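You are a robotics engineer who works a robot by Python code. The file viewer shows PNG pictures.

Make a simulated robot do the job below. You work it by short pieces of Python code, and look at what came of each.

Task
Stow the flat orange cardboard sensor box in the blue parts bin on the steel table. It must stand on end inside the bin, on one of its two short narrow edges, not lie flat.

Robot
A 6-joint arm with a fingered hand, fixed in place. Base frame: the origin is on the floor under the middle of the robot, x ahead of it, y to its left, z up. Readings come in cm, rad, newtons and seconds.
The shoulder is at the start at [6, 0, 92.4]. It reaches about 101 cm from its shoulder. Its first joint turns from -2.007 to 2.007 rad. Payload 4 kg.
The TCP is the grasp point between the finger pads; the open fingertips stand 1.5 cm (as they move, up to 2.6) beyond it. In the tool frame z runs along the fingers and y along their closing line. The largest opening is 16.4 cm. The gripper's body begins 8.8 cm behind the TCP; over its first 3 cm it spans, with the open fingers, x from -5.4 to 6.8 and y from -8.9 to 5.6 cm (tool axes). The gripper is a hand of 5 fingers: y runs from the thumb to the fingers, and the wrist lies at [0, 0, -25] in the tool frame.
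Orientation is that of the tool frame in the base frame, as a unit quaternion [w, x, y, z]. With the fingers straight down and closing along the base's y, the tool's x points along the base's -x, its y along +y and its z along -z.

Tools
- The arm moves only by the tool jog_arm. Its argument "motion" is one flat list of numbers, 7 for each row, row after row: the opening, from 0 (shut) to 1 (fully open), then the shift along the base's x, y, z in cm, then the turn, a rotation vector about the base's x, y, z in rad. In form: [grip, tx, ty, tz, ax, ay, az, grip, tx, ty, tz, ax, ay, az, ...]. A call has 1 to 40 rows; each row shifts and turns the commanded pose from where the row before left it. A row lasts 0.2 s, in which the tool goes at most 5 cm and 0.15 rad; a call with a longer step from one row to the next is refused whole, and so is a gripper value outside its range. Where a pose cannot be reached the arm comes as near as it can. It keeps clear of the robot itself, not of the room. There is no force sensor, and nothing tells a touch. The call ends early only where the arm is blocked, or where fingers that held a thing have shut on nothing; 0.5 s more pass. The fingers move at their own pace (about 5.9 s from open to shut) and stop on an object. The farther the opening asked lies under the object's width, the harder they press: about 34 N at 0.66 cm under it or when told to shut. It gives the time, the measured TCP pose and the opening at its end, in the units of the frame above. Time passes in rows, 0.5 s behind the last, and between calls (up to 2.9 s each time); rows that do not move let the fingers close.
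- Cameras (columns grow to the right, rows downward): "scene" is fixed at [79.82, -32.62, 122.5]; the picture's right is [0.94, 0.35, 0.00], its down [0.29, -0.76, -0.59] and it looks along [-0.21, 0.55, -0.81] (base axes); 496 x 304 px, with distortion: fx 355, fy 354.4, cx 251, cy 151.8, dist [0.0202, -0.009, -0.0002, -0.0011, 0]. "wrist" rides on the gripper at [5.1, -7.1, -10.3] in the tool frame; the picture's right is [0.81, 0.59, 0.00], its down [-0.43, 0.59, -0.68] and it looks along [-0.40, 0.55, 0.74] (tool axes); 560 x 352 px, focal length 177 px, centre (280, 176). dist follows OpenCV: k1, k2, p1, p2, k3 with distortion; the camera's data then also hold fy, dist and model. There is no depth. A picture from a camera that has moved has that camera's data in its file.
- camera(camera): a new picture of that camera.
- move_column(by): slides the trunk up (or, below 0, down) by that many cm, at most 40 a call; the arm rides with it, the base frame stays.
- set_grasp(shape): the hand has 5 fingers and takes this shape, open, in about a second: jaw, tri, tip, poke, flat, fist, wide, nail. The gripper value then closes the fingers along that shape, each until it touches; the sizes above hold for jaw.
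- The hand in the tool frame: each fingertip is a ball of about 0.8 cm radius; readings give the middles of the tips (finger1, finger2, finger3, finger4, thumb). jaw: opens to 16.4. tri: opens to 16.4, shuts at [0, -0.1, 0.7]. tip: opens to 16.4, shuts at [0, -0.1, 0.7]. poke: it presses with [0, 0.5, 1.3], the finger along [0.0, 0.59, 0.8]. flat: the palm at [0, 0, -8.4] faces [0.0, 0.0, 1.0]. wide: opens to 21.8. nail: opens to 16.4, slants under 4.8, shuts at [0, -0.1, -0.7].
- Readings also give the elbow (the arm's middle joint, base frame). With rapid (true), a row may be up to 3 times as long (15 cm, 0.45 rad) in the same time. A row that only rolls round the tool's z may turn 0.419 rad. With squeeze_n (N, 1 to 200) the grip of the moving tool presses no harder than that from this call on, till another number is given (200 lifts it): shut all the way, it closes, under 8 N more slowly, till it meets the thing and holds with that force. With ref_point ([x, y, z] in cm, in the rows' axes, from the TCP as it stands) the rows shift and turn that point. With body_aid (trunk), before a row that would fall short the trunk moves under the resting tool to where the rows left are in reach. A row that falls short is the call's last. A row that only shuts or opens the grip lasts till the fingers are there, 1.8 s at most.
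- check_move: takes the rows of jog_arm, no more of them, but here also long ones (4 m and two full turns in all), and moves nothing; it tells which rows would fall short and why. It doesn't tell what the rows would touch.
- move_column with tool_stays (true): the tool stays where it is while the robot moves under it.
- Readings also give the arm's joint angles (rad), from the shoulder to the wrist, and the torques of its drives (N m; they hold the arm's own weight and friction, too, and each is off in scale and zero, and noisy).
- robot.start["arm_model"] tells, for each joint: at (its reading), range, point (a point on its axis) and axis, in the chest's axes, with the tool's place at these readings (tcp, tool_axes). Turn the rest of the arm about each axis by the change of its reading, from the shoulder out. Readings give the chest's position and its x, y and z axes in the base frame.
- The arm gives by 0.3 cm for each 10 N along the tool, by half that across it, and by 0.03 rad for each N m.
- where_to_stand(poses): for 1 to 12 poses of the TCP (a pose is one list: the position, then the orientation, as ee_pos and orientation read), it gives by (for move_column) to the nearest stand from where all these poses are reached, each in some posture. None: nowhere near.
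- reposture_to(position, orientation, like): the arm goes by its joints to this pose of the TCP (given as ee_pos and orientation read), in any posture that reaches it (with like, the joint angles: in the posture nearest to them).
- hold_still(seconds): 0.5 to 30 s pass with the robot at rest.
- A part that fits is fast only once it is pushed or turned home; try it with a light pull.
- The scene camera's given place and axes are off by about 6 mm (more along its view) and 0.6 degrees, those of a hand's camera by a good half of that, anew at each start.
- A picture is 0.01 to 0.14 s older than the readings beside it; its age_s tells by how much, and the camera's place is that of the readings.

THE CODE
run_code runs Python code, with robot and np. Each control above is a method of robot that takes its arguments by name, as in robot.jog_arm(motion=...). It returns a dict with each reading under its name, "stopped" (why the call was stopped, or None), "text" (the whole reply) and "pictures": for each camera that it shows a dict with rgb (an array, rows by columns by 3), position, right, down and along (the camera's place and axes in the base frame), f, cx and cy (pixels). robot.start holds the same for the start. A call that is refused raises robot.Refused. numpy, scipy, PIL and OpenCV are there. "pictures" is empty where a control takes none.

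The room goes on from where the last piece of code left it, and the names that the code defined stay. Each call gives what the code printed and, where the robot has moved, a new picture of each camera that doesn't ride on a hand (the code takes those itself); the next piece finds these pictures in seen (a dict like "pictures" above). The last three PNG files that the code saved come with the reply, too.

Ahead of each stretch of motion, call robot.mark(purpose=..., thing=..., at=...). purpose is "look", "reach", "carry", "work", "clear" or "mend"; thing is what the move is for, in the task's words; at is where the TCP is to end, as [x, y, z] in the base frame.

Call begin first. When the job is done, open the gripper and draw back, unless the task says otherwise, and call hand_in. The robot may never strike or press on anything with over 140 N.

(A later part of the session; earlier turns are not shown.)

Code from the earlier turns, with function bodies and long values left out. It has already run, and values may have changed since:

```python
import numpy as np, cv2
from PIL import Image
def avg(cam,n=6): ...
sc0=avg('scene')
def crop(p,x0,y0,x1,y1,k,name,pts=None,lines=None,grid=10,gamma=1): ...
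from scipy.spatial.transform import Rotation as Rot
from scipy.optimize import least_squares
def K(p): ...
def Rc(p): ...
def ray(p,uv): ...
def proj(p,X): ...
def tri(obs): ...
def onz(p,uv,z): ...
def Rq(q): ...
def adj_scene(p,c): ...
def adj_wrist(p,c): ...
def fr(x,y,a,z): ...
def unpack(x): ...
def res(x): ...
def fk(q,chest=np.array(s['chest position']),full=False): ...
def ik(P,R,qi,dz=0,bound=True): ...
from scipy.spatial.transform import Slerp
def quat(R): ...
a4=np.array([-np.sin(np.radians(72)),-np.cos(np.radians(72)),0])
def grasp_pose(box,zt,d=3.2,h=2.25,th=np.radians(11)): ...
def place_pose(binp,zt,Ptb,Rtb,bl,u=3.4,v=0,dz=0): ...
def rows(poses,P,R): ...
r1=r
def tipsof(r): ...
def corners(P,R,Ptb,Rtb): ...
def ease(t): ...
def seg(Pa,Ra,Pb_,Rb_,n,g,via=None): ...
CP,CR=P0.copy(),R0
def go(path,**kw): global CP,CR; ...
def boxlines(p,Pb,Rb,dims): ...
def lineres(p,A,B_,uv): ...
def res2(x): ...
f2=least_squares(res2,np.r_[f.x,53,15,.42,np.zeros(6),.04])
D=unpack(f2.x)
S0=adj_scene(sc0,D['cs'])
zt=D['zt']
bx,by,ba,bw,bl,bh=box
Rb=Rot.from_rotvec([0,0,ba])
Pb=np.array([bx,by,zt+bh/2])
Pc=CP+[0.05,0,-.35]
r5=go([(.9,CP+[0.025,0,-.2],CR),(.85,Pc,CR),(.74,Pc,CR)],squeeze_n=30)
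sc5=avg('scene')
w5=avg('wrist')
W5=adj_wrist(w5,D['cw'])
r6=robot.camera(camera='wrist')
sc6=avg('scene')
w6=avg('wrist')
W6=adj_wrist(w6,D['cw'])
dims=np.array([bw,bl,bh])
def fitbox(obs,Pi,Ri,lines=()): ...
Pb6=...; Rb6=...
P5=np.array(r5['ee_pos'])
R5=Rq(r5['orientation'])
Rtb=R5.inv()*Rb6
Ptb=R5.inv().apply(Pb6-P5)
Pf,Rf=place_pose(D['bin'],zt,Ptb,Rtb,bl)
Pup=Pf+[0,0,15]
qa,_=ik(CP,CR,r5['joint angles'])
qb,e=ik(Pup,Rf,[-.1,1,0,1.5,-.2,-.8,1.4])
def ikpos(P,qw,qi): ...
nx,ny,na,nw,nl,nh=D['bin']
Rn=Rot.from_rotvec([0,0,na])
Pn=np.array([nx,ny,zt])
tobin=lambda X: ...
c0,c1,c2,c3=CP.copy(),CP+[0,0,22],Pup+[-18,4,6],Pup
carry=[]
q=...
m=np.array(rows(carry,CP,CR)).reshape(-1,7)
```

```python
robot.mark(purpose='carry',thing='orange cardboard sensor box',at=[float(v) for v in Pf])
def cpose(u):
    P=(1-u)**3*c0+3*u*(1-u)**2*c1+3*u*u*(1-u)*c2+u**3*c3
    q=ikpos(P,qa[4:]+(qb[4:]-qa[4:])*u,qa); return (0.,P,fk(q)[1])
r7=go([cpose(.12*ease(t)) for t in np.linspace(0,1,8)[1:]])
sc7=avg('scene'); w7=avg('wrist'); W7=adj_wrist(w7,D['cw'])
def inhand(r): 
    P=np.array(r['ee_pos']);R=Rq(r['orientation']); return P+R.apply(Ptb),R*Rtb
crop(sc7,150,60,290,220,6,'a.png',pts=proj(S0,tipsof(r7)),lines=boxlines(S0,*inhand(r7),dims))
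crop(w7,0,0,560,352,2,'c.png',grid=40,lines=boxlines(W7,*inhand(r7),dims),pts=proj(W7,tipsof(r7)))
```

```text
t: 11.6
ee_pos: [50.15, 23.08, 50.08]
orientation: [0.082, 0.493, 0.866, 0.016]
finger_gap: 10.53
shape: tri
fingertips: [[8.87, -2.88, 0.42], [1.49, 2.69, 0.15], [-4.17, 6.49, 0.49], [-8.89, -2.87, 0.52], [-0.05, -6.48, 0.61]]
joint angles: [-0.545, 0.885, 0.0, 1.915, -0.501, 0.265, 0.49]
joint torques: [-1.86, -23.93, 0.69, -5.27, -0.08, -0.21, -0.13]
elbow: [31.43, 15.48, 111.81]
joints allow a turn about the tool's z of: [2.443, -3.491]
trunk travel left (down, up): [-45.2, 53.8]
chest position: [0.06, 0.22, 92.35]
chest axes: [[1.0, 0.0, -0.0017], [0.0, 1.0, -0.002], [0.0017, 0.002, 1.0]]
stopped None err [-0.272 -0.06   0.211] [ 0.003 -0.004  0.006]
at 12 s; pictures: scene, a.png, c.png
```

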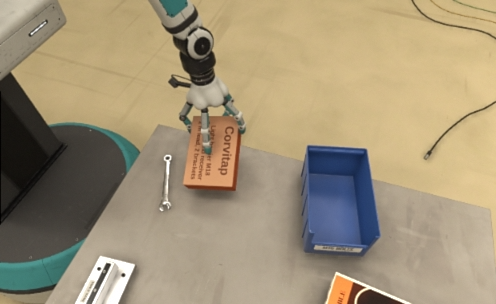

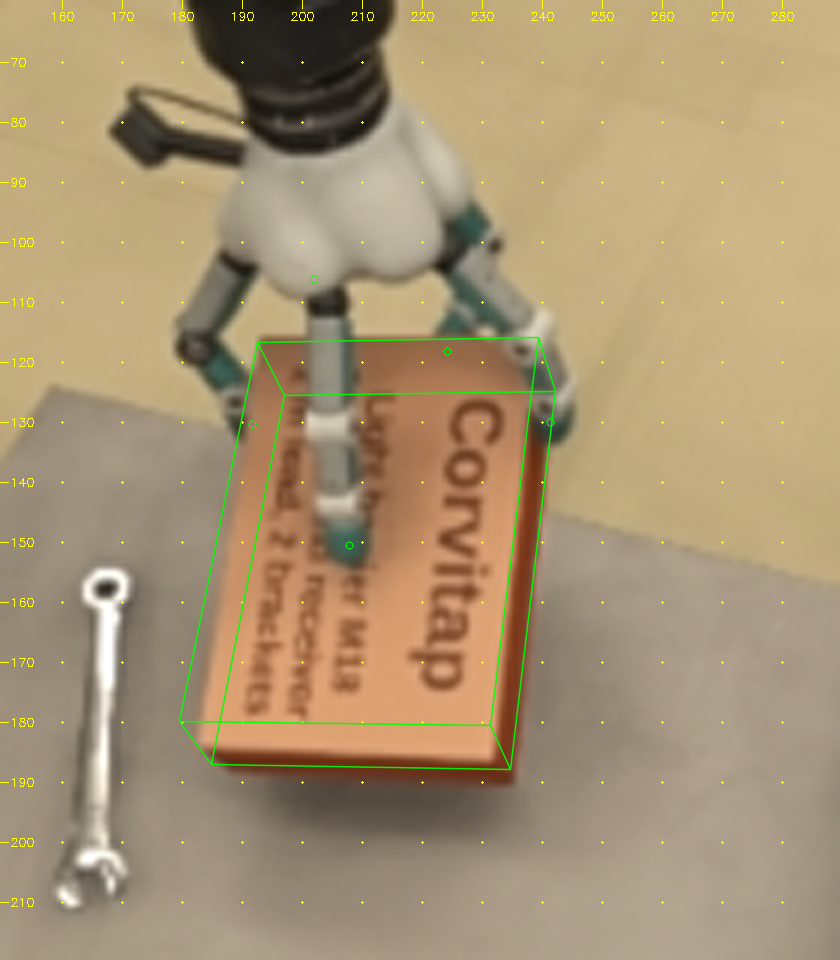

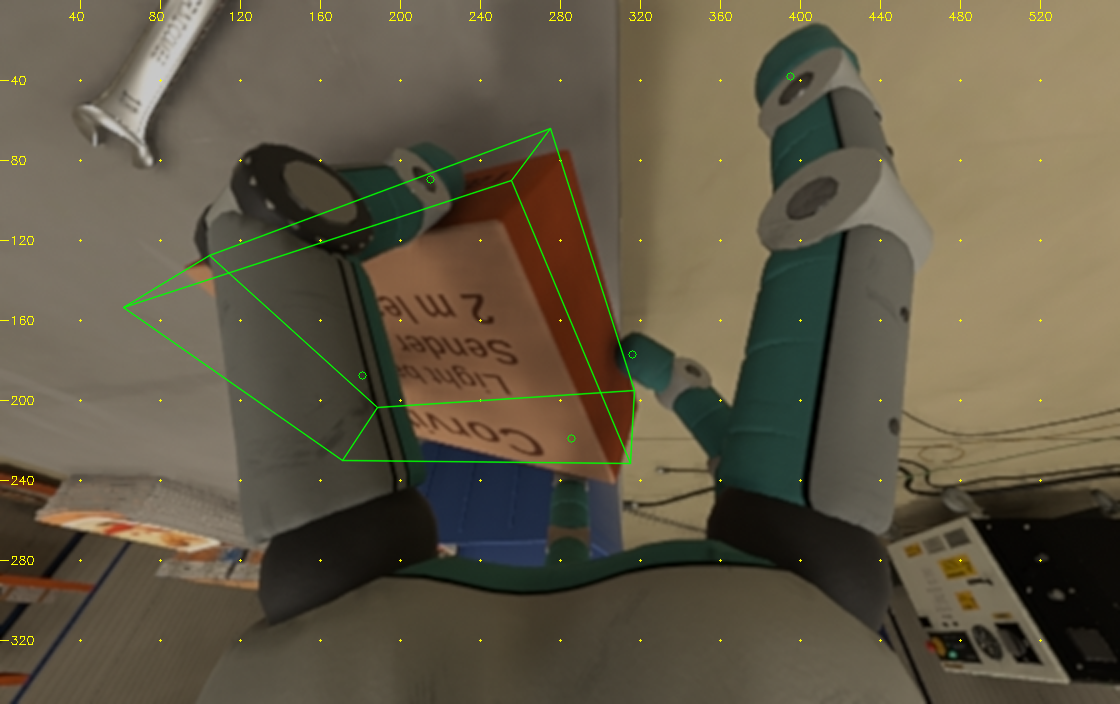

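```python
sc8=avg('scene'); w8=avg('wrist'); W8=adj_wrist(w8,D['cw'])
print(np.abs(w8['rgb'].astype(int)-w7['rgb']).max())
crop(sc8,165,100,265,200,10,'a.png')
crop(w8,60,40,380,260,4,'c.png',grid=20,gamma=.7)
```

```text
3
at 12 s; pictures: a.png, c.png
```

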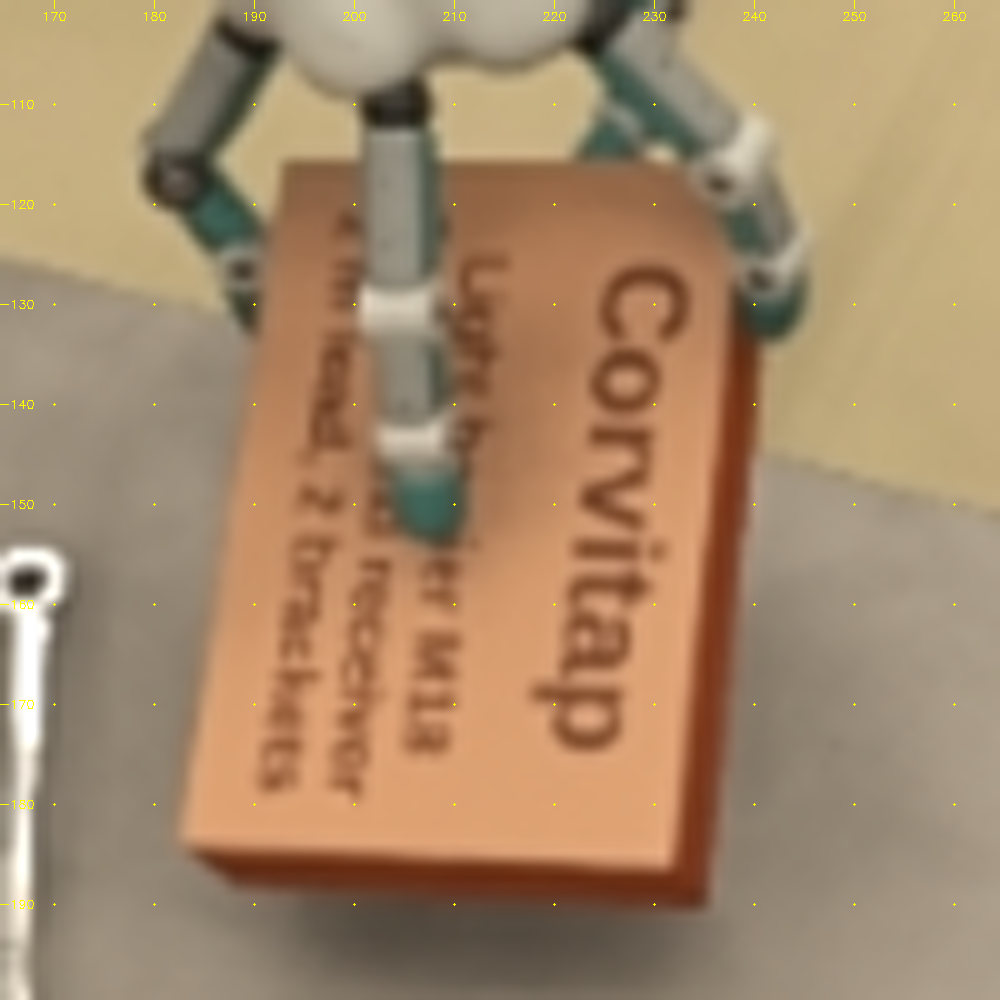

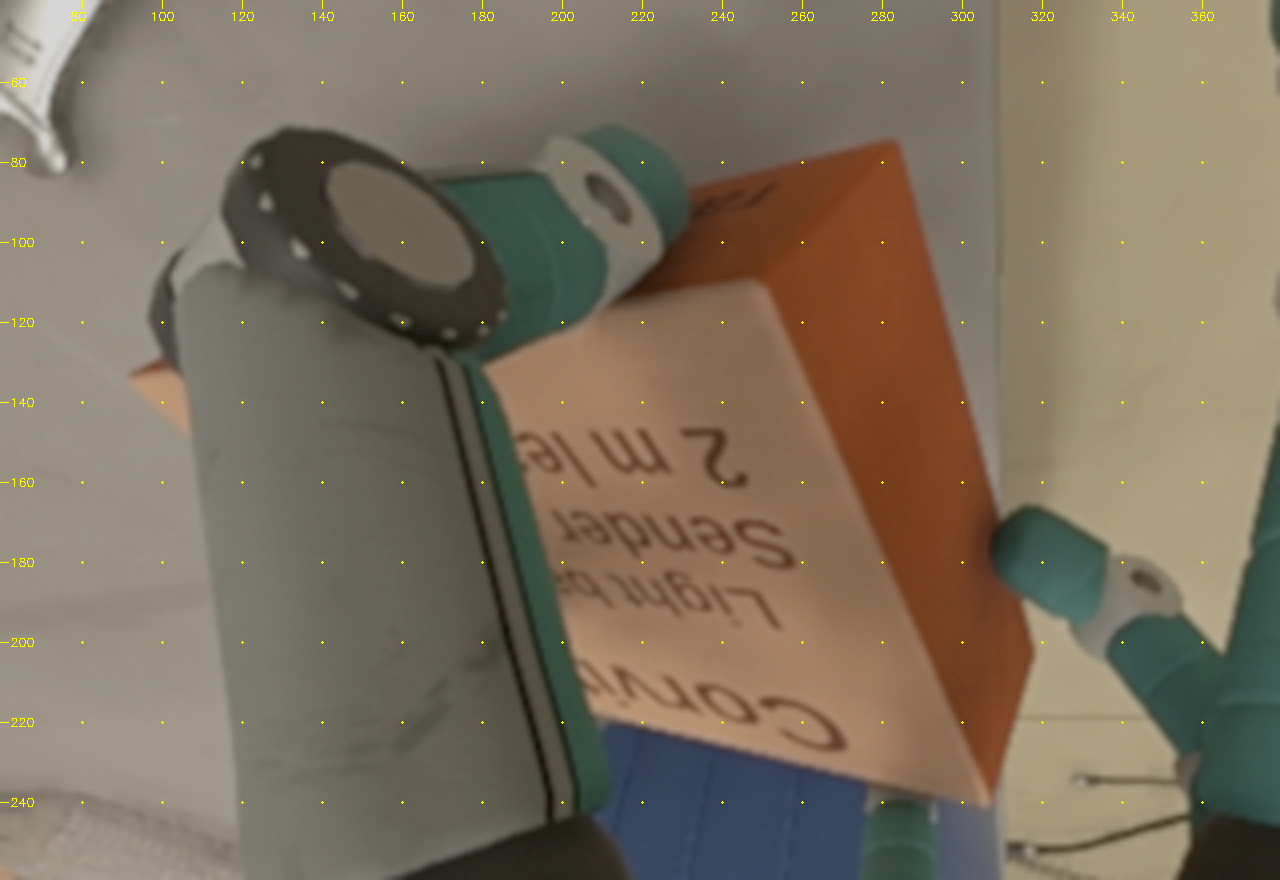

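```python
Pb8,Rb8=fitbox([(S0,(-1,-1,1),(182.5,184.1)),(S0,(1,-1,1),(231.9,186.4)),(S0,(-1,-1,-1),(188,188.4)),(S0,(1,-1,-1),(235.3,190.5)),(S0,(-1,1,1),(192.8,115.7)),
 (W8,(-1,-1,1),(91,133)),(W8,(-1,1,1),(250,109)),(W8,(-1,1,-1),(284,74.3)),(W8,(1,1,1),(307,241.3)),(W8,(1,1,-1),(318,202))],*inhand(r7))
P7=np.array(r7['ee_pos']);R7=Rq(r7['orientation'])
Rtb=R7.inv()*Rb8; Ptb=R7.inv().apply(Pb8-P7)
print(Rb8.inv().apply(tipsof(r7)-Pb8)); print('tool z in box',Rtb.inv().apply([0,0,1])); print(corners(P7,R7,Ptb,Rtb)-[0,0,zt])
Pf,Rf=place_pose(D['bin'],zt,Ptb,Rtb,bl); print(Pf,tobin(Rf.apply(r7['fingertips'])+Pf))
```

```text
fit [ 0.228  0.284 -1.01   0.19   0.056 -0.01 ] [-0.1  0.2  0.6  0.6 -0.  -0.3  0.7  0.4  0.5 -0.1 -0.3 -0.4  0.2  0.1 -0.5 -0.4  0.4 -0.7  0.2  1.4]
[[-6.49  14.933 -3.412]
 [ 1.151 10.285 -1.053]
 [ 6.573  6.367  0.303]
 [-0.772 -0.587  3.057]
 [-7.029  5.996  0.107]]
tool z in box [ 0.015 -0.385 -0.923]
[[49.168  6.325  1.922]
 [48.936  4.957  5.902]
 [44.655 23.666  7.615]
 [44.423 22.299 11.596]
 [61.603  9.019  3.571]
 [61.371  7.652  7.552]
 [57.09  26.361  9.264]
 [56.858 24.994 13.245]]
[88.584 15.629 58.118] [[ 6.812  6.49  24.635]
 [ 4.453 -1.151 19.986]
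 [ 3.097 -6.573 16.068]
 [ 0.343  0.772  9.114]
 [ 3.293  7.029 15.697]]
at 12 s; pictures: none, as the robot has not moved
```

```python
Pf,Rf=place_pose(D['bin'],zt,Ptb,Rtb,bl,u=3.2); Pup=Pf+[0,0,14.5]
qa,_=ik(CP,CR,r7['joint angles']); qb,e=ik(Pup,Rf,[-.1,1,0,1.5,-.2,-.8,1.4]); print(qa,qb,e,ik(Pf,Rf,qb))
c0,c1,c2,c3=CP.copy(),CP+[2,-1,17],Pup+[-16,3,6],Pup
carry=[cpose(ease(t)) for t in np.linspace(0,1,23)[1:]]
ok=True
for g,P,R in carry:
    c=tobin(corners(P,R,Ptb,Rtb))
    if c[:,0].max()>-10 and c[:,2].min()<14: ok=False; print('close',P,c[:,0].max(),c[:,2].min())
m=np.array(rows(carry,CP,CR)).reshape(-1,7); print(np.linalg.norm(m[:,1:4],axis=1).max(),np.linalg.norm(m[:,4:],axis=1).max())
txt=robot.check_move(motion=rows(carry+[(0,Pf,Rf)],CP,CR))['text']; print(txt)
if ok and txt.startswith('every'):
    robot.mark(purpose='carry',thing='orange cardboard sensor box',at=[float(v) for v in Pf])
    r9=go(carry)
    sc9=avg('scene'); w9=avg('wrist'); W9=adj_wrist(w9,D['cw'])
    crop(sc9,280,70,420,260,6,'a.png',pts=proj(S0,tipsof(r9)),lines=boxlines(S0,*inhand(r9),dims))
    crop(w9,0,0,560,352,2,'c.png',grid=40,lines=boxlines(W9,*inhand(r9),dims)+boxlines(W9,Pn+[0,0,nh/2],Rn,[nw,nl,nh]),pts=proj(W9,tipsof(r9)))
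```

```text
[-0.543  0.903  0.     1.896 -0.502  0.273  0.493] [-0.156  0.951  0.     1.461 -0.232 -0.454  1.403] 2.0857068818570606e-14 (array([-0.155,  1.276,  0.   ,  1.269, -0.185, -0.584,  1.348]), np.float64(5.626172047398572e-14))
3.486385289762649 0.13155317674429476
every row is in reach
fingertips at the last pose, as now bent (base frame): [[89.9, 21.9, 65.0], [89.7, 13.8, 60.4], [89.9, 8.3, 56.4], [85.2, 14.6, 49.5], [86.3, 21.4, 56.1]]
t: 16.3
ee_pos: [88.24, 15.6, 72.9]
orientation: [0.022, 0.796, 0.247, 0.553]
finger_gap: 10.67
shape: tri
fingertips: [[8.87, -2.88, 0.42], [1.48, 2.99, 0.07], [-4.17, 6.49, 0.49], [-9.03, -2.9, 0.41], [-0.05, -6.48, 0.61]]
joint angles: [-0.157, 0.932, 0.0, 1.478, -0.225, -0.45, 1.393]
joint torques: [-1.52, -29.99, 1.02, -10.11, 0.22, -2.36, -0.14]
elbow: [36.22, 4.75, 110.3]
joints allow a turn about the tool's z of: [1.571, -4.363]
trunk travel left (down, up): [-45.2, 53.8]
chest position: [0.33, 0.12, 92.34]
chest axes: [[1.0, 0.0, -0.0025], [0.0, 1.0, -0.0014], [0.0025, 0.0014, 1.0]]
stopped None err [-0.152  0.027  0.282] [-0.007  0.001 -0.002]
at 16 s; pictures: scene, a.png, c.png
```

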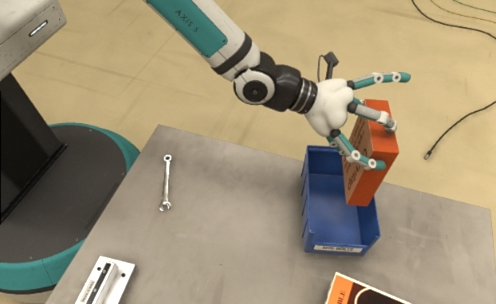

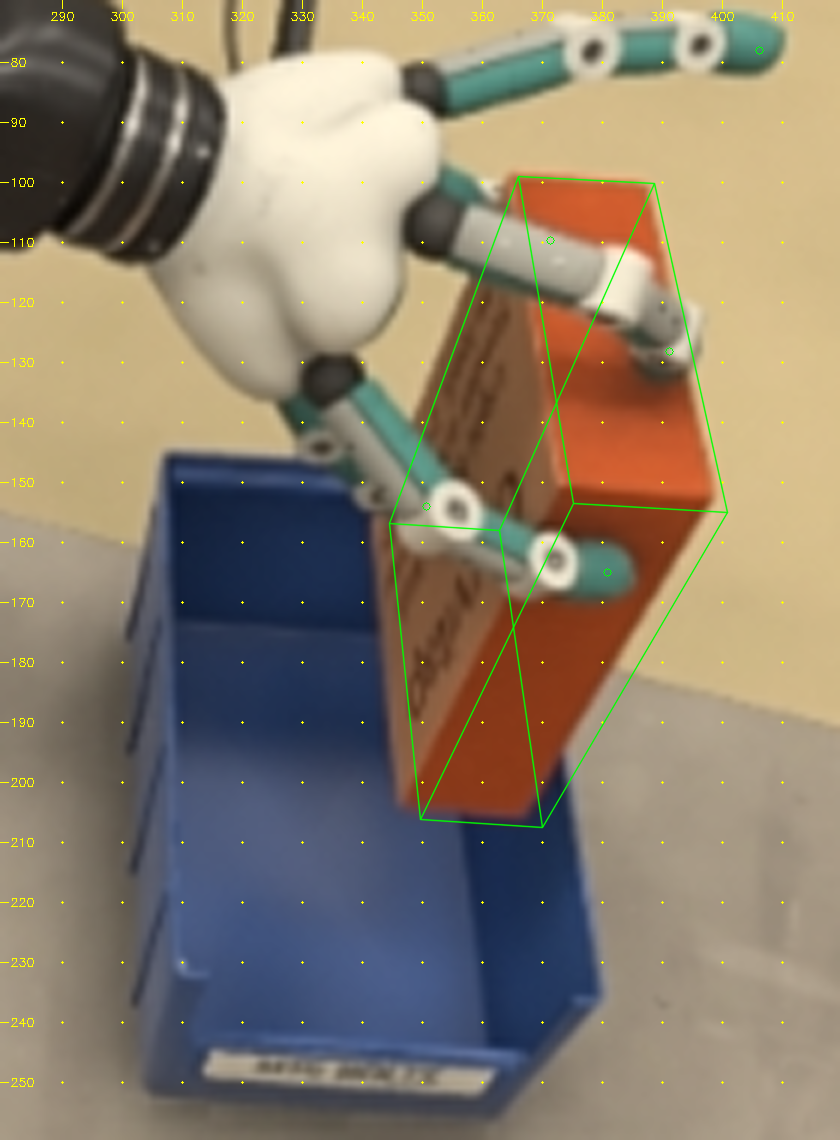

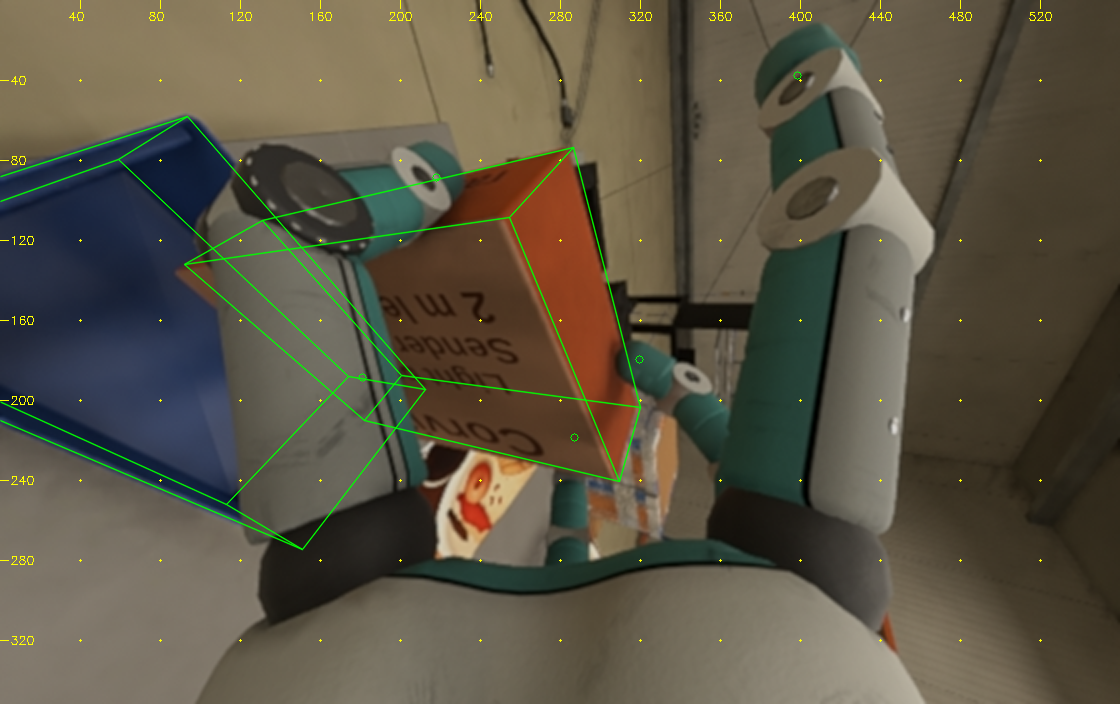

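```python
crop(sc9,320,65,420,215,8,'a.png')
crop(w9,0,40,340,280,4,'c.png',grid=20,gamma=.6)
```

```text
at 16 s; pictures: a.png, c.png
```

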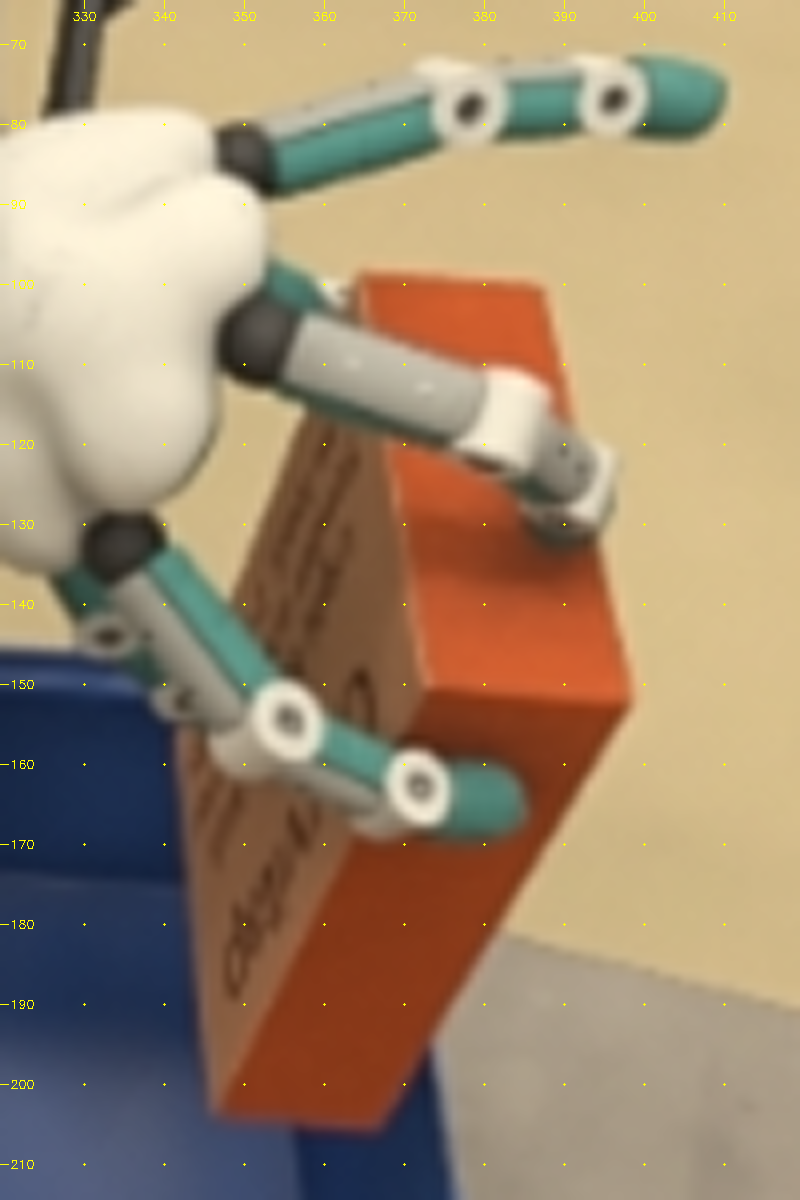

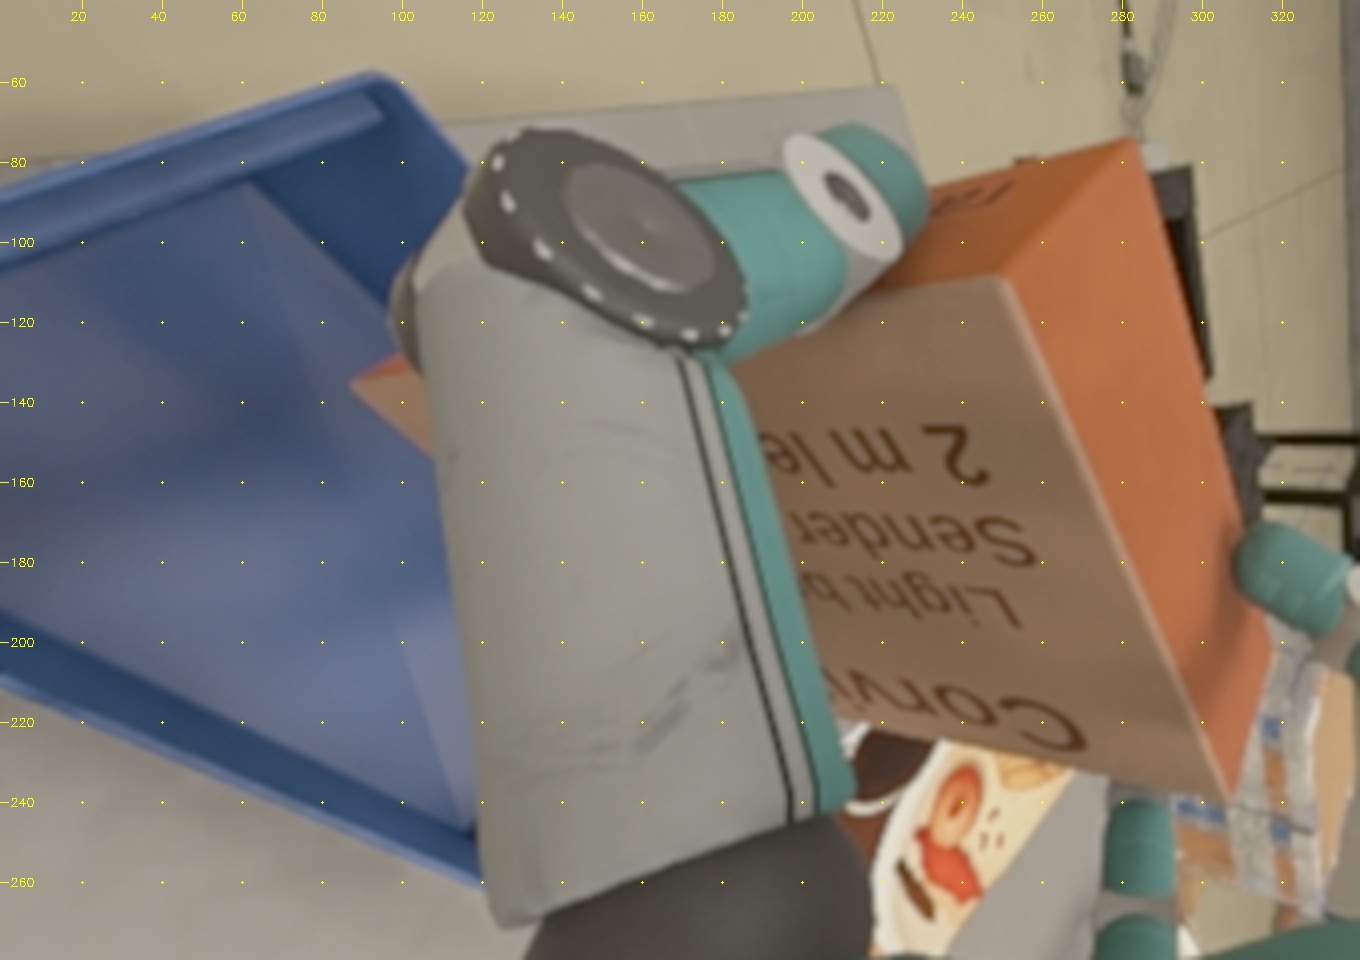

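```python
Pi9,Ri9=inhand(r9); t9=tipsof(r9)
def res3(x):
    r=list(res2(x[:39])); d=unpack(x); S=adj_scene(sc0,d['cs']); zt=d['zt']
    e=x[39:45]; W=adj_wrist(w9,d['cw']+e); r+=list(e[:3]/.08)+list(e[3:]/.006)
    def o(p,X,uv,sg=.4): r.extend((proj(p,X)[0]-uv)/sg)
    P=Pi9+x[45:48];R=Rot.from_rotvec(x[48:51])*Ri9; C=lambda *c:R.apply(np.array(c)*d['box'][3:]/2)+P
    for c,uv in [((-1,1,1),(364,98.2)),((-1,1,-1),(387.2,100)),((1,1,1),(372.6,150.4)),((1,1,-1),(398.8,152.3)),((1,-1,1),(345.7,204.2)),((1,-1,-1),(367,205.8))]: o(S,C(*c),uv)
    for c,uv in [((-1,-1,1),(86.3,135.7)),((-1,1,1),(250.5,108.3)),((-1,1,-1),(283,73.6)),((1,1,1),(307,239.8)),((1,1,-1),(317.5,201.5))]: o(W,C(*c),uv,.7)
    o(S,t9[0],(405.2,76.7),1.2);o(S,t9[2],(380.3,164.6),1.2)
    nx,ny,na,nw,nl,nh=d['bin']; N=fr(nx,ny,na,zt)
    o(W,N(nw/2,nl/2,nh),(95.5,55.7),1.2)
    for uv in [(0,211),(119,261.5)]: r.append(lineres(W,N(-nw/2,-nl/2,nh),N(-nw/2,nl/2,nh),uv)/.8)
    r.append(lineres(W,N(-nw/2,nl/2,nh),N(nw/2,nl/2,nh),(0,86.5))/.8)
    wt,ft=x[51:53]; r+=[(wt-.3)/.15,(ft-.3)/.15]
    o(W,N(nw/2-wt,nl/2-wt,ft),(61,84.5),1);o(S,N(nw/2-wt,nl/2-wt,ft),(352.6,175.3),.6)
    return np.array(r)
f3=least_squares(res3,np.r_[f2.x,np.zeros(12),.3,.3]); D3=unpack(f3.x); sdv=np.sqrt(np.diag(np.linalg.inv(f3.jac.T@f3.jac)))
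for k in D3: print(k,D3[k],unpack(sdv)[k])
print(f3.x[39:],sdv[39:]); print(f3.fun[-50:].round(1))
D=D3; S0=adj_scene(sc0,D['cs']); zt=D['zt']; bw,bl,bh=dims=D['box'][3:]
nx,ny,na,nw,nl,nh=D['bin']; Rn=Rot.from_rotvec([0,0,na]); Pn=np.array([nx,ny,zt])
Pb9=Pi9+f3.x[45:48];Rb9=Rot.from_rotvec(f3.x[48:51])*Ri9
P9=np.array(r9['ee_pos']);R9=Rq(r9['orientation']); Rtb=R9.inv()*Rb9; Ptb=R9.inv().apply(Pb9-P9)
print(tobin(corners(P9,R9,Ptb,Rtb)))
Pf,Rf=place_pose(D['bin'],zt,Ptb,Rtb,bl,u=3.1); print(Pf-P9,(Rf*R9.inv()).as_rotvec())
print('spread finger4',tobin(Rf.apply([a4*4.2+[0,0,-9],a4*8.3+[0,0,-5],a4*11.9+[0,0,-1.2],a4*5.6+[0,0,-8.8],a4*5.6+[0,0,-12]])+Pf))
print('open tips',tobin(Rf.apply(r1['fingertips'])+Pf))
```

```text
cs [ 0.883  0.187 -0.161  0.005  0.002 -0.01 ] [0.24  0.237 0.219 0.003 0.002 0.002]
cw [-0.271  0.229  0.099  0.005 -0.002  0.002] [0.082 0.091 0.079 0.003 0.002 0.002]
zt 40.201116567134356 0.11375154657924251
box [60.38  15.127  0.424 12.696 18.753  4.327] [0.066 0.069 0.004 0.05  0.071 0.042]
bin [85.52  13.709  0.281 14.552 22.946 12.051] [0.091 0.087 0.003 0.086 0.092 0.1  ]
tc [29.774 24.677] [0.105 0.103]
ring [38.836 13.78 ] [0.108 0.1  ]
[-0.028 -0.016 -0.089 -0.001  0.003 -0.001 -0.437  0.065 -0.117 -0.015  0.019 -0.005  0.503  0.319] [0.073 0.073 0.068 0.004 0.003 0.004 0.085 0.087 0.089 0.004 0.003 0.005 0.085 0.137]
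[ 0.   0.2 -0.4 -0.5  1.2  0.5  0.  -0.3 -0.2 -1.1 -0.2  0.6 -0.2  0.3 -0.5 -0.4 -0.9  0.7  0.8 -0.   1.   1.   0.7 -0.6  0.9 -0.5 -0.4 -0.1 -0.3
 -0.2 -0.7  0.6  0.8  0.1  0.8  0.3  0.3  0.2 -0.5 -0.2  1.8 -1.1 -1.  -1.1  1.4  0.1 -0.5 -0.7  0.7  0.4]
[[ 4.603  6.46  14.829]
 [ 0.278  6.487 14.94 ]
 [ 5.086  6.754 33.573]
 [ 0.761  6.781 33.684]
 [ 4.529 -6.234 15.03 ]
 [ 0.204 -6.207 15.141]
 [ 5.012 -5.94  33.774]
 [ 0.687 -5.913 33.885]]
[  0.338  -0.321 -14.66 ] [ 0.022 -0.02   0.006]
spread finger4 [[-6.538  0.694 17.407]
 [-4.307  0.641 12.132]
 [-2.081  0.592  7.395]
 [-6.862  0.684 16.031]
 [-9.842  0.706 17.197]]
open tips [[ 5.964  7.66  27.137]
 [ 6.715 -4.612 24.675]
 [ 2.949 -7.933 15.305]
 [-1.81   0.611  7.483]
 [ 3.058  9.13  15.073]]
at 16 s; pictures: none, as the robot has not moved
```

```python
robot.mark(purpose='carry',thing='orange cardboard sensor box',at=[float(v) for v in Pf])
Pt=CP+(Pf-P9)+[0,0,-.15]; Rt=Rf*R9.inv()*CR
sl=Slerp([0,1],Rot.concatenate([CR,Rt])); path=[]
for t in np.linspace(0,1,15)[1:]:
    u=ease(min(1,t/.3)); v=ease(1-(1-t)**1.25)
    path.append((0.,np.r_[CP[:2]+(Pt[:2]-CP[:2])*u,CP[2]+(Pt[2]-CP[2])*v],sl(u)))
r10=go(path)
sc10=avg('scene'); w10=avg('wrist'); W10=adj_wrist(w10,D['cw'])
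print(tobin(corners(np.array(r10['ee_pos']),Rq(r10['orientation']),Ptb,Rtb)))
crop(sc10,280,110,410,265,7,'a.png',lines=boxlines(S0,*inhand(r10),dims))
crop(w10,0,0,560,352,2,'c.png',grid=40,lines=boxlines(W10,*inhand(r10),dims)+boxlines(W10,Pn+[0,0,nh/2],Rn,[nw,nl,nh]))
crop(w10,0,40,340,280,4,'b.png',grid=20,gamma=.6)
```

```text
t: 19.5
ee_pos: [88.63, 15.24, 58.13]
orientation: [0.011, 0.79, 0.243, 0.563]
finger_gap: 10.25
shape: tri
fingertips: [[8.87, -2.88, 0.42], [1.81, 2.25, 0.14], [-3.97, 6.6, 0.5], [-9.03, -2.9, 0.41], [-0.01, -6.41, 0.56]]
joint angles: [-0.145, 1.279, 0.0, 1.274, -0.218, -0.618, 1.386]
joint torques: [-1.48, -29.47, 0.69, -8.12, 0.14, -1.99, -0.21]
elbow: [40.18, 5.1, 99.01]
joints allow a turn about the tool's z of: [1.571, -4.363]
trunk travel left (down, up): [-45.2, 53.8]
chest position: [0.32, 0.12, 92.34]
chest axes: [[1.0, 0.0, -0.0024], [0.0, 1.0, -0.0013], [0.0024, 0.0013, 1.0]]
stopped None err [-0.1   -0.012  0.322] [-0.003  0.004  0.001]
[[ 5.254  6.39   0.215]
 [ 0.927  6.376  0.222]
 [ 5.286  6.297 18.967]
 [ 0.959  6.283 18.975]
 [ 5.294 -6.305  0.152]
 [ 0.968 -6.319  0.159]
 [ 5.327 -6.398 18.904]
 [ 1.    -6.412 18.912]]
at 19 s; pictures: scene, a.png, c.png, b.png
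```

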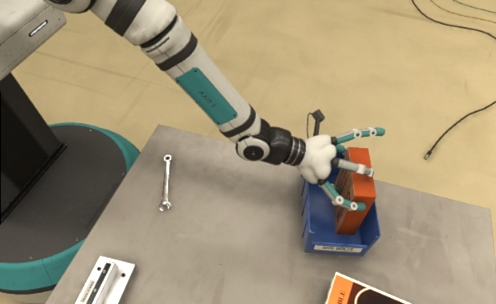

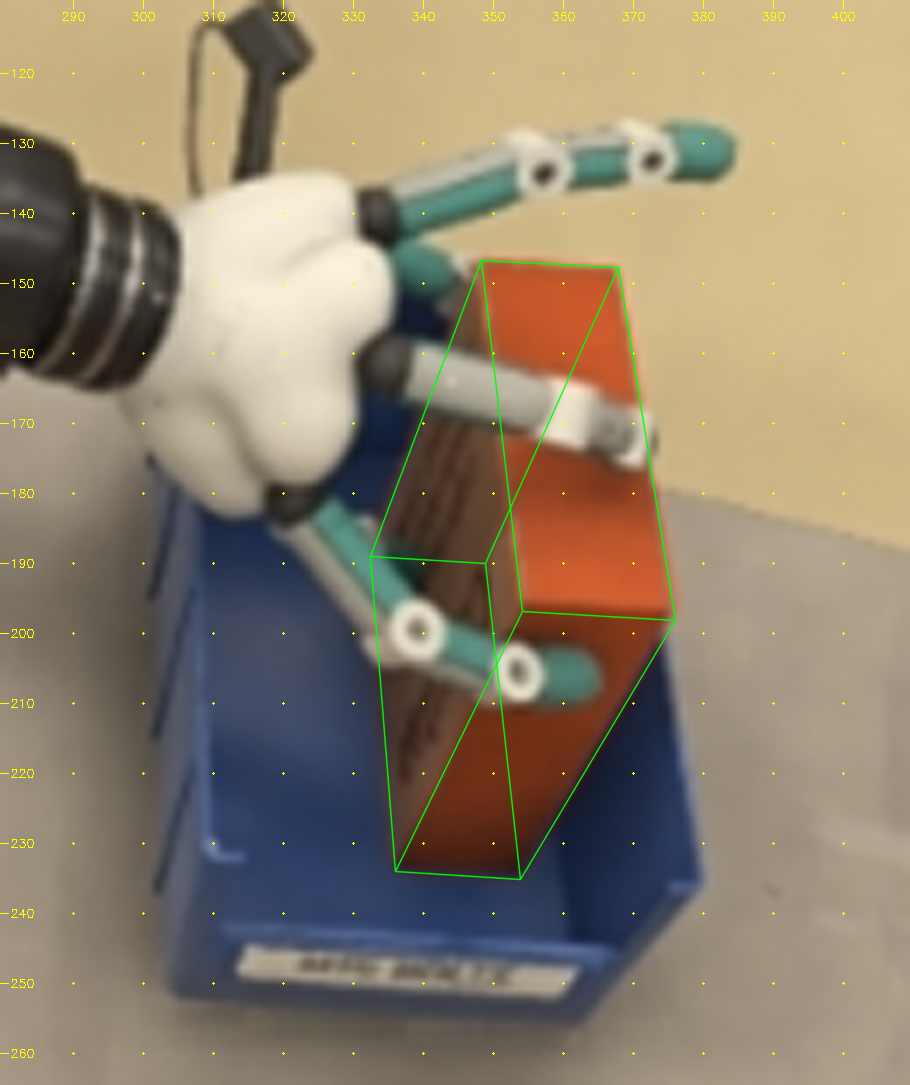

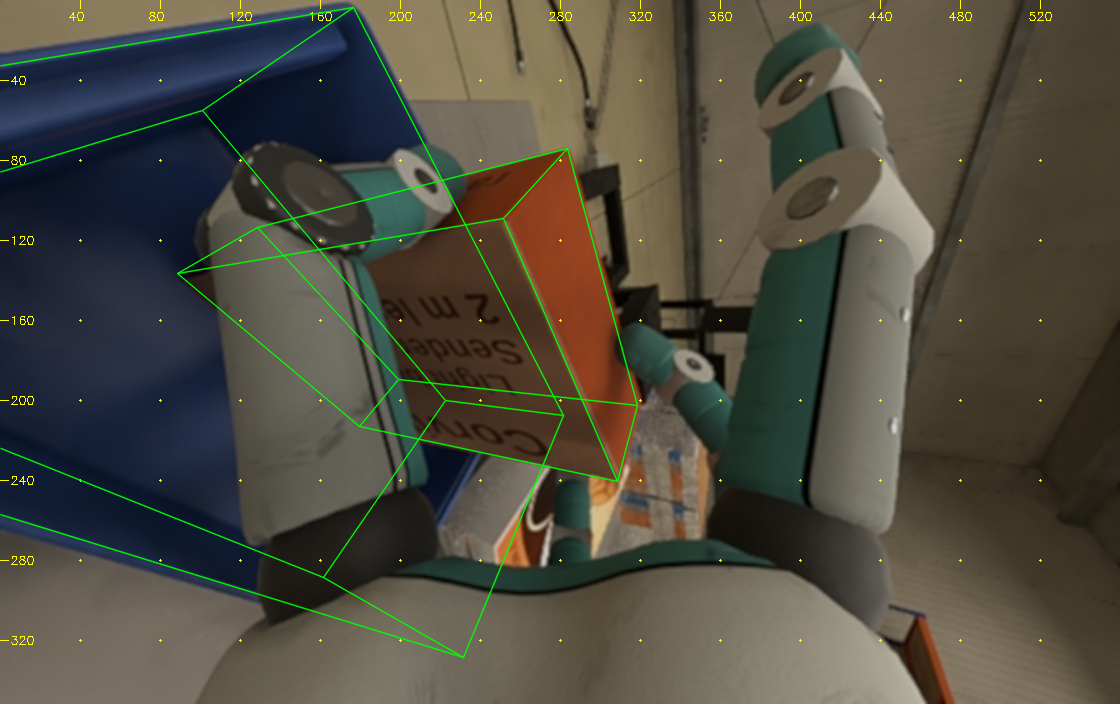

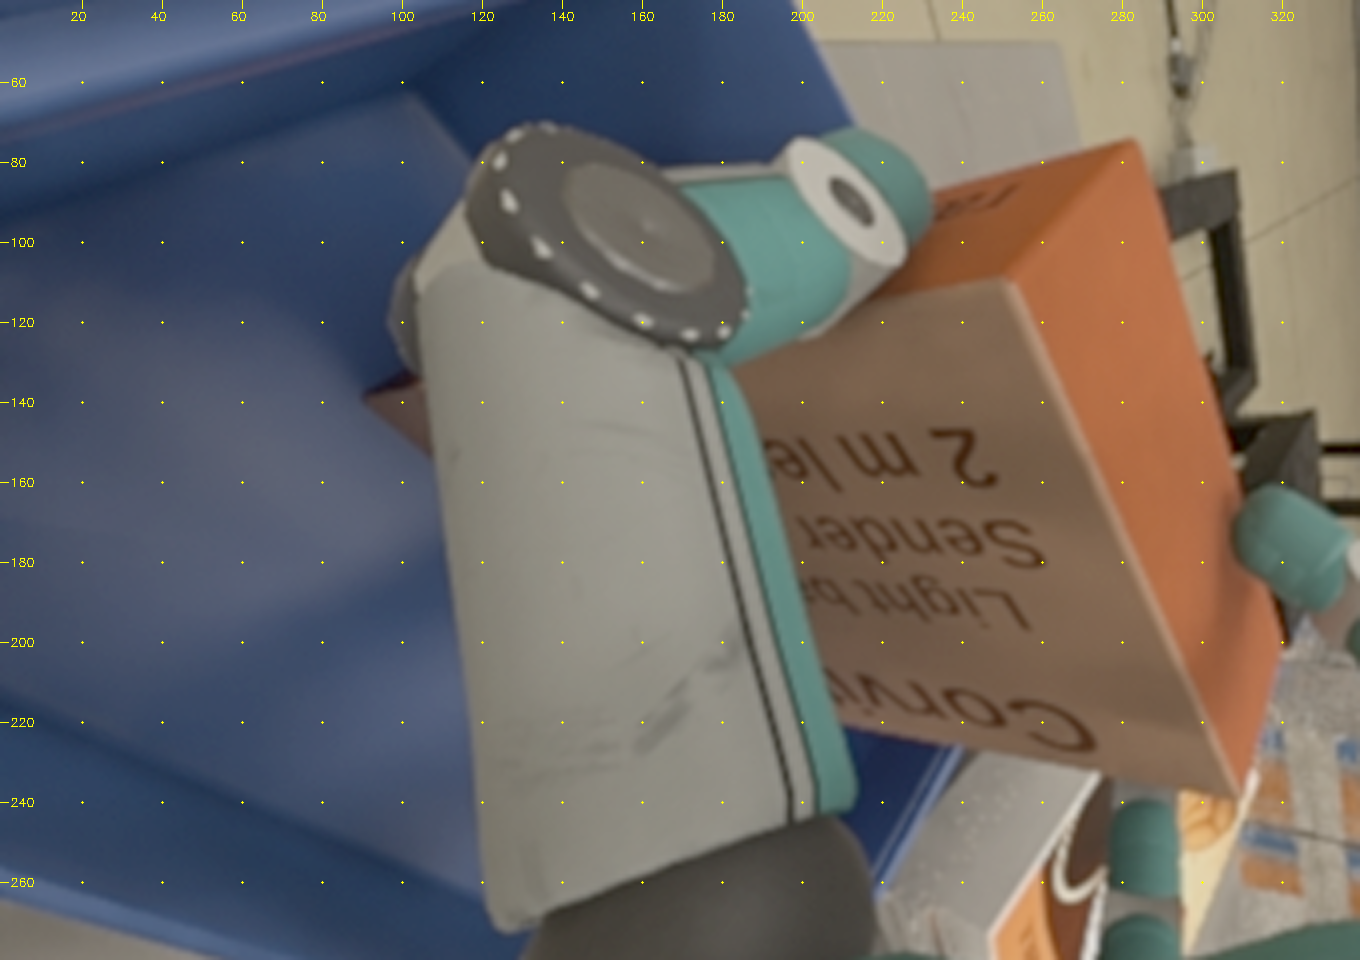

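```python
Pout=CP+Rn.apply([-13,0,17])
robot.mark(purpose='clear',thing='orange cardboard sensor box',at=[float(v) for v in Pout])
r11=go([(1.,CP,CR)])
sc11=avg('scene'); w11=avg('wrist'); W11=adj_wrist(w11,D['cw'])
print(tobin(tipsof(r11)))
crop(sc11,280,100,410,265,7,'a.png',lines=boxlines(S0,*inhand(r10),dims))
crop(w11,0,0,560,352,2,'c.png',grid=40,lines=boxlines(W11,*inhand(r10),dims),gamma=.7)
```

```text
t: 21.4
ee_pos: [88.43, 15.3, 57.96]
orientation: [0.012, 0.789, 0.244, 0.563]
finger_gap: 16.28
shape: tri
fingertips: [[11.38, -3.73, -1.08], [5.35, 7.29, 0.6], [-5.27, 7.31, 0.6], [-11.13, -3.75, -1.13], [-0.08, -8.99, 0.58]]
joint angles: [-0.147, 1.281, 0.0, 1.271, -0.213, -0.616, 1.377]
joint torques: [-2.26, -28.43, 0.66, -8.06, 0.17, -1.78, 0.0]
elbow: [40.18, 5.1, 99.01]
joints allow a turn about the tool's z of: [1.571, -4.363]
trunk travel left (down, up): [-45.2, 53.8]
chest position: [0.32, 0.12, 92.34]
chest axes: [[1.0, 0.0, -0.0023], [0.0, 1.0, -0.0013], [0.0023, 0.0013, 1.0]]
stopped None err [-0.3    0.048  0.152] [-0.006  0.002  0.002]
[[ 5.762  7.848 27.109]
 [ 6.477 -4.514 24.408]
 [ 2.791 -7.877 15.033]
 [-2.105  0.779  7.238]
 [ 2.733  9.228 14.834]]
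at 21 s; pictures: scene, a.png, c.png
```

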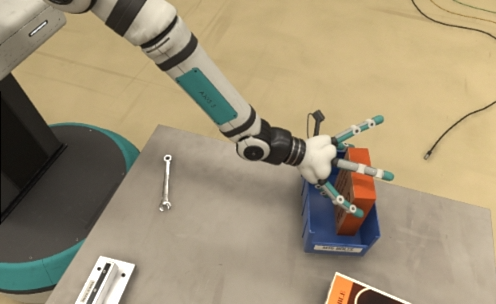

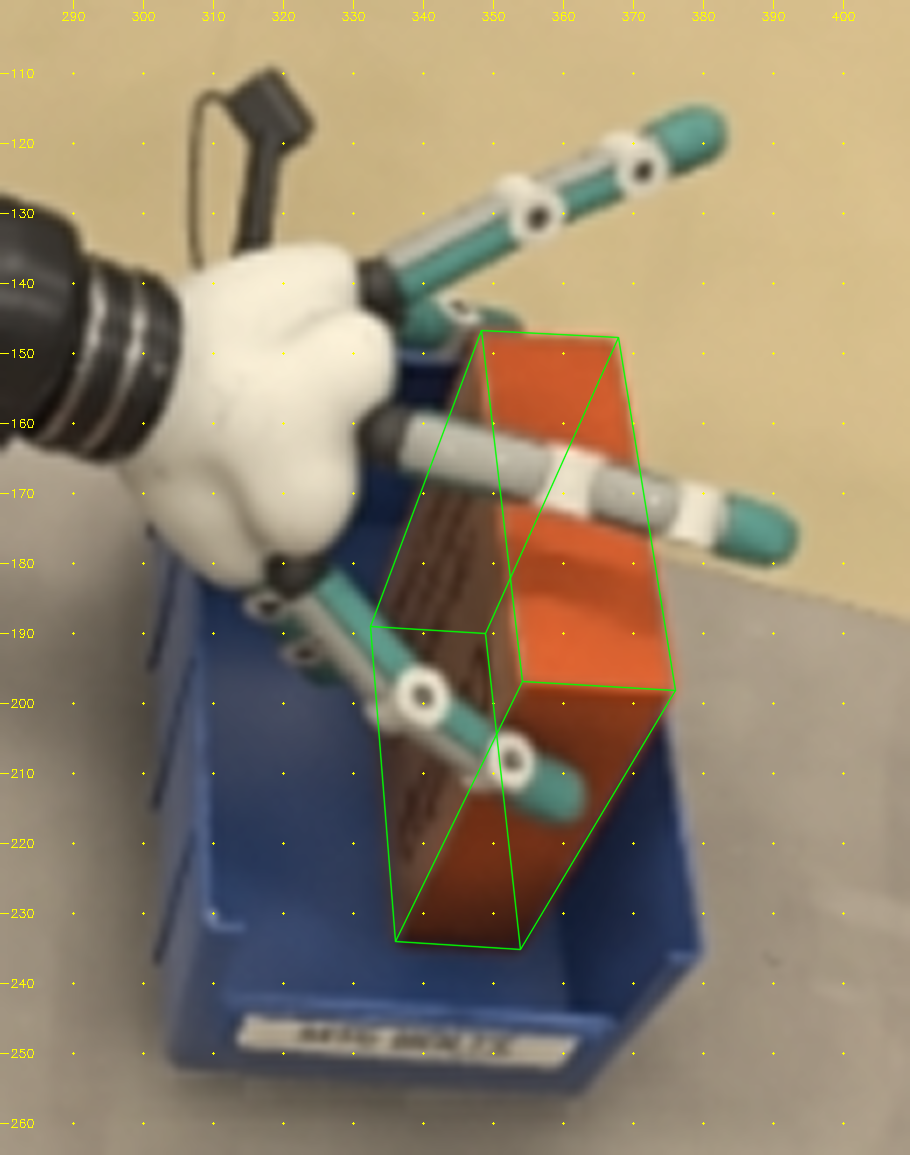

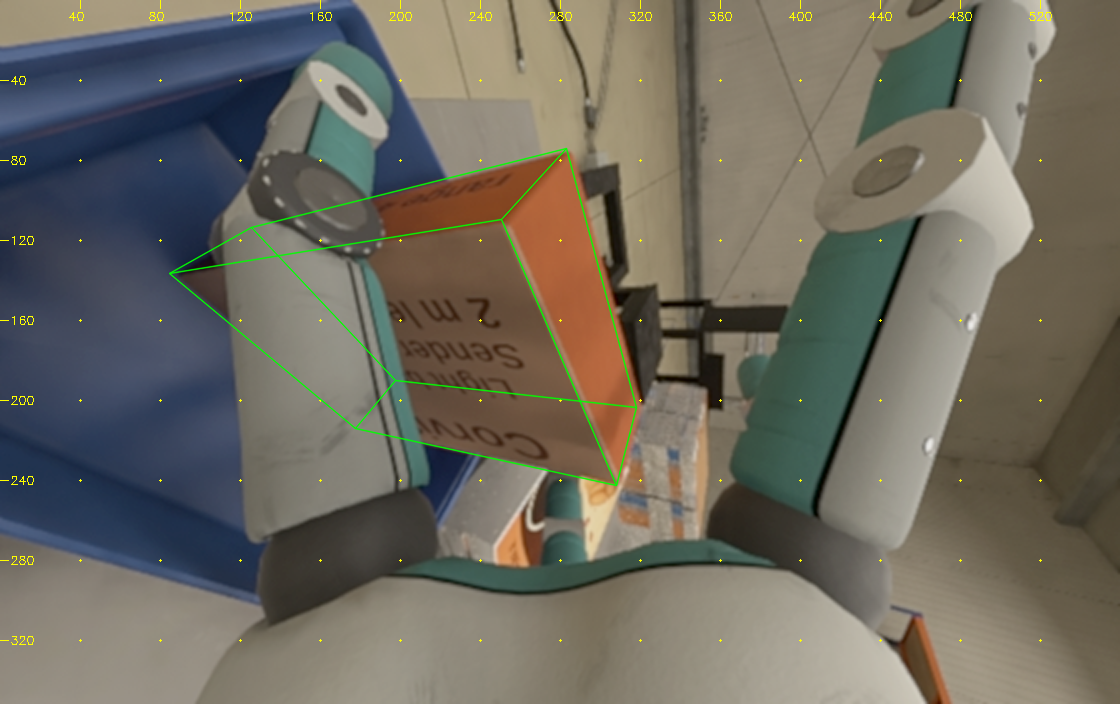

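```python
Pout=CP+Rn.apply([-13,-.7,17])
robot.mark(purpose='clear',thing='orange cardboard sensor box',at=[float(v) for v in Pout])
path=seg(CP,CR,Pout,CR,12,1.,via=CP+Rn.apply([-1.5,-.9,13]))
txt=robot.check_move(motion=rows(path,CP,CR))['text']; print(txt)
if txt.startswith('every'):
    r12=go(path)
    sc12=avg('scene'); w12=avg('wrist'); W12=adj_wrist(w12,D['cw'])
    crop(sc12,280,110,410,265,7,'a.png',lines=boxlines(S0,*inhand(r10),dims))
    crop(w12,0,0,560,352,2,'c.png',grid=0,gamma=.8)
    df=np.abs(sc12['rgb'].astype(int)-sc0['rgb']).clip(0,80)*3
    Image.fromarray(df.astype(np.uint8)).resize((992,608)).save('b.png')
```

```text
every row is in reach
fingertips at the last pose, as now bent (base frame): [[76.7, 18.4, 84.4], [80.8, 6.8, 81.6], [78.2, 2.6, 72.2], [71.2, 9.6, 64.4], [73.5, 19.1, 72.2]]
t: 24.1
ee_pos: [76.24, 11.09, 75.05]
orientation: [0.013, 0.789, 0.243, 0.563]
finger_gap: 16.34
shape: tri
fingertips: [[11.38, -3.73, -1.08], [5.35, 7.29, 0.6], [-5.27, 7.31, 0.6], [-11.17, -3.6, -0.94], [-0.08, -8.99, 0.58]]
joint angles: [-0.094, 0.667, 0.0, 1.969, -0.265, -0.703, 1.388]
joint torques: [-2.05, -21.34, 0.47, -7.33, 0.13, -1.79, -0.08]
elbow: [30.91, 2.48, 117.69]
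joints allow a turn about the tool's z of: [1.571, -4.363]
trunk travel left (down, up): [-45.2, 53.8]
chest position: [0.17, 0.04, 92.36]
chest axes: [[1.0, 0.0, -0.0016], [0.0, 1.0, -0.0011], [0.0016, 0.0011, 1.0]]
stopped None err [-0.194  0.116  0.242] [-0.006  0.002 -0.001]
at 24 s; pictures: scene, a.png, c.png, b.png
```

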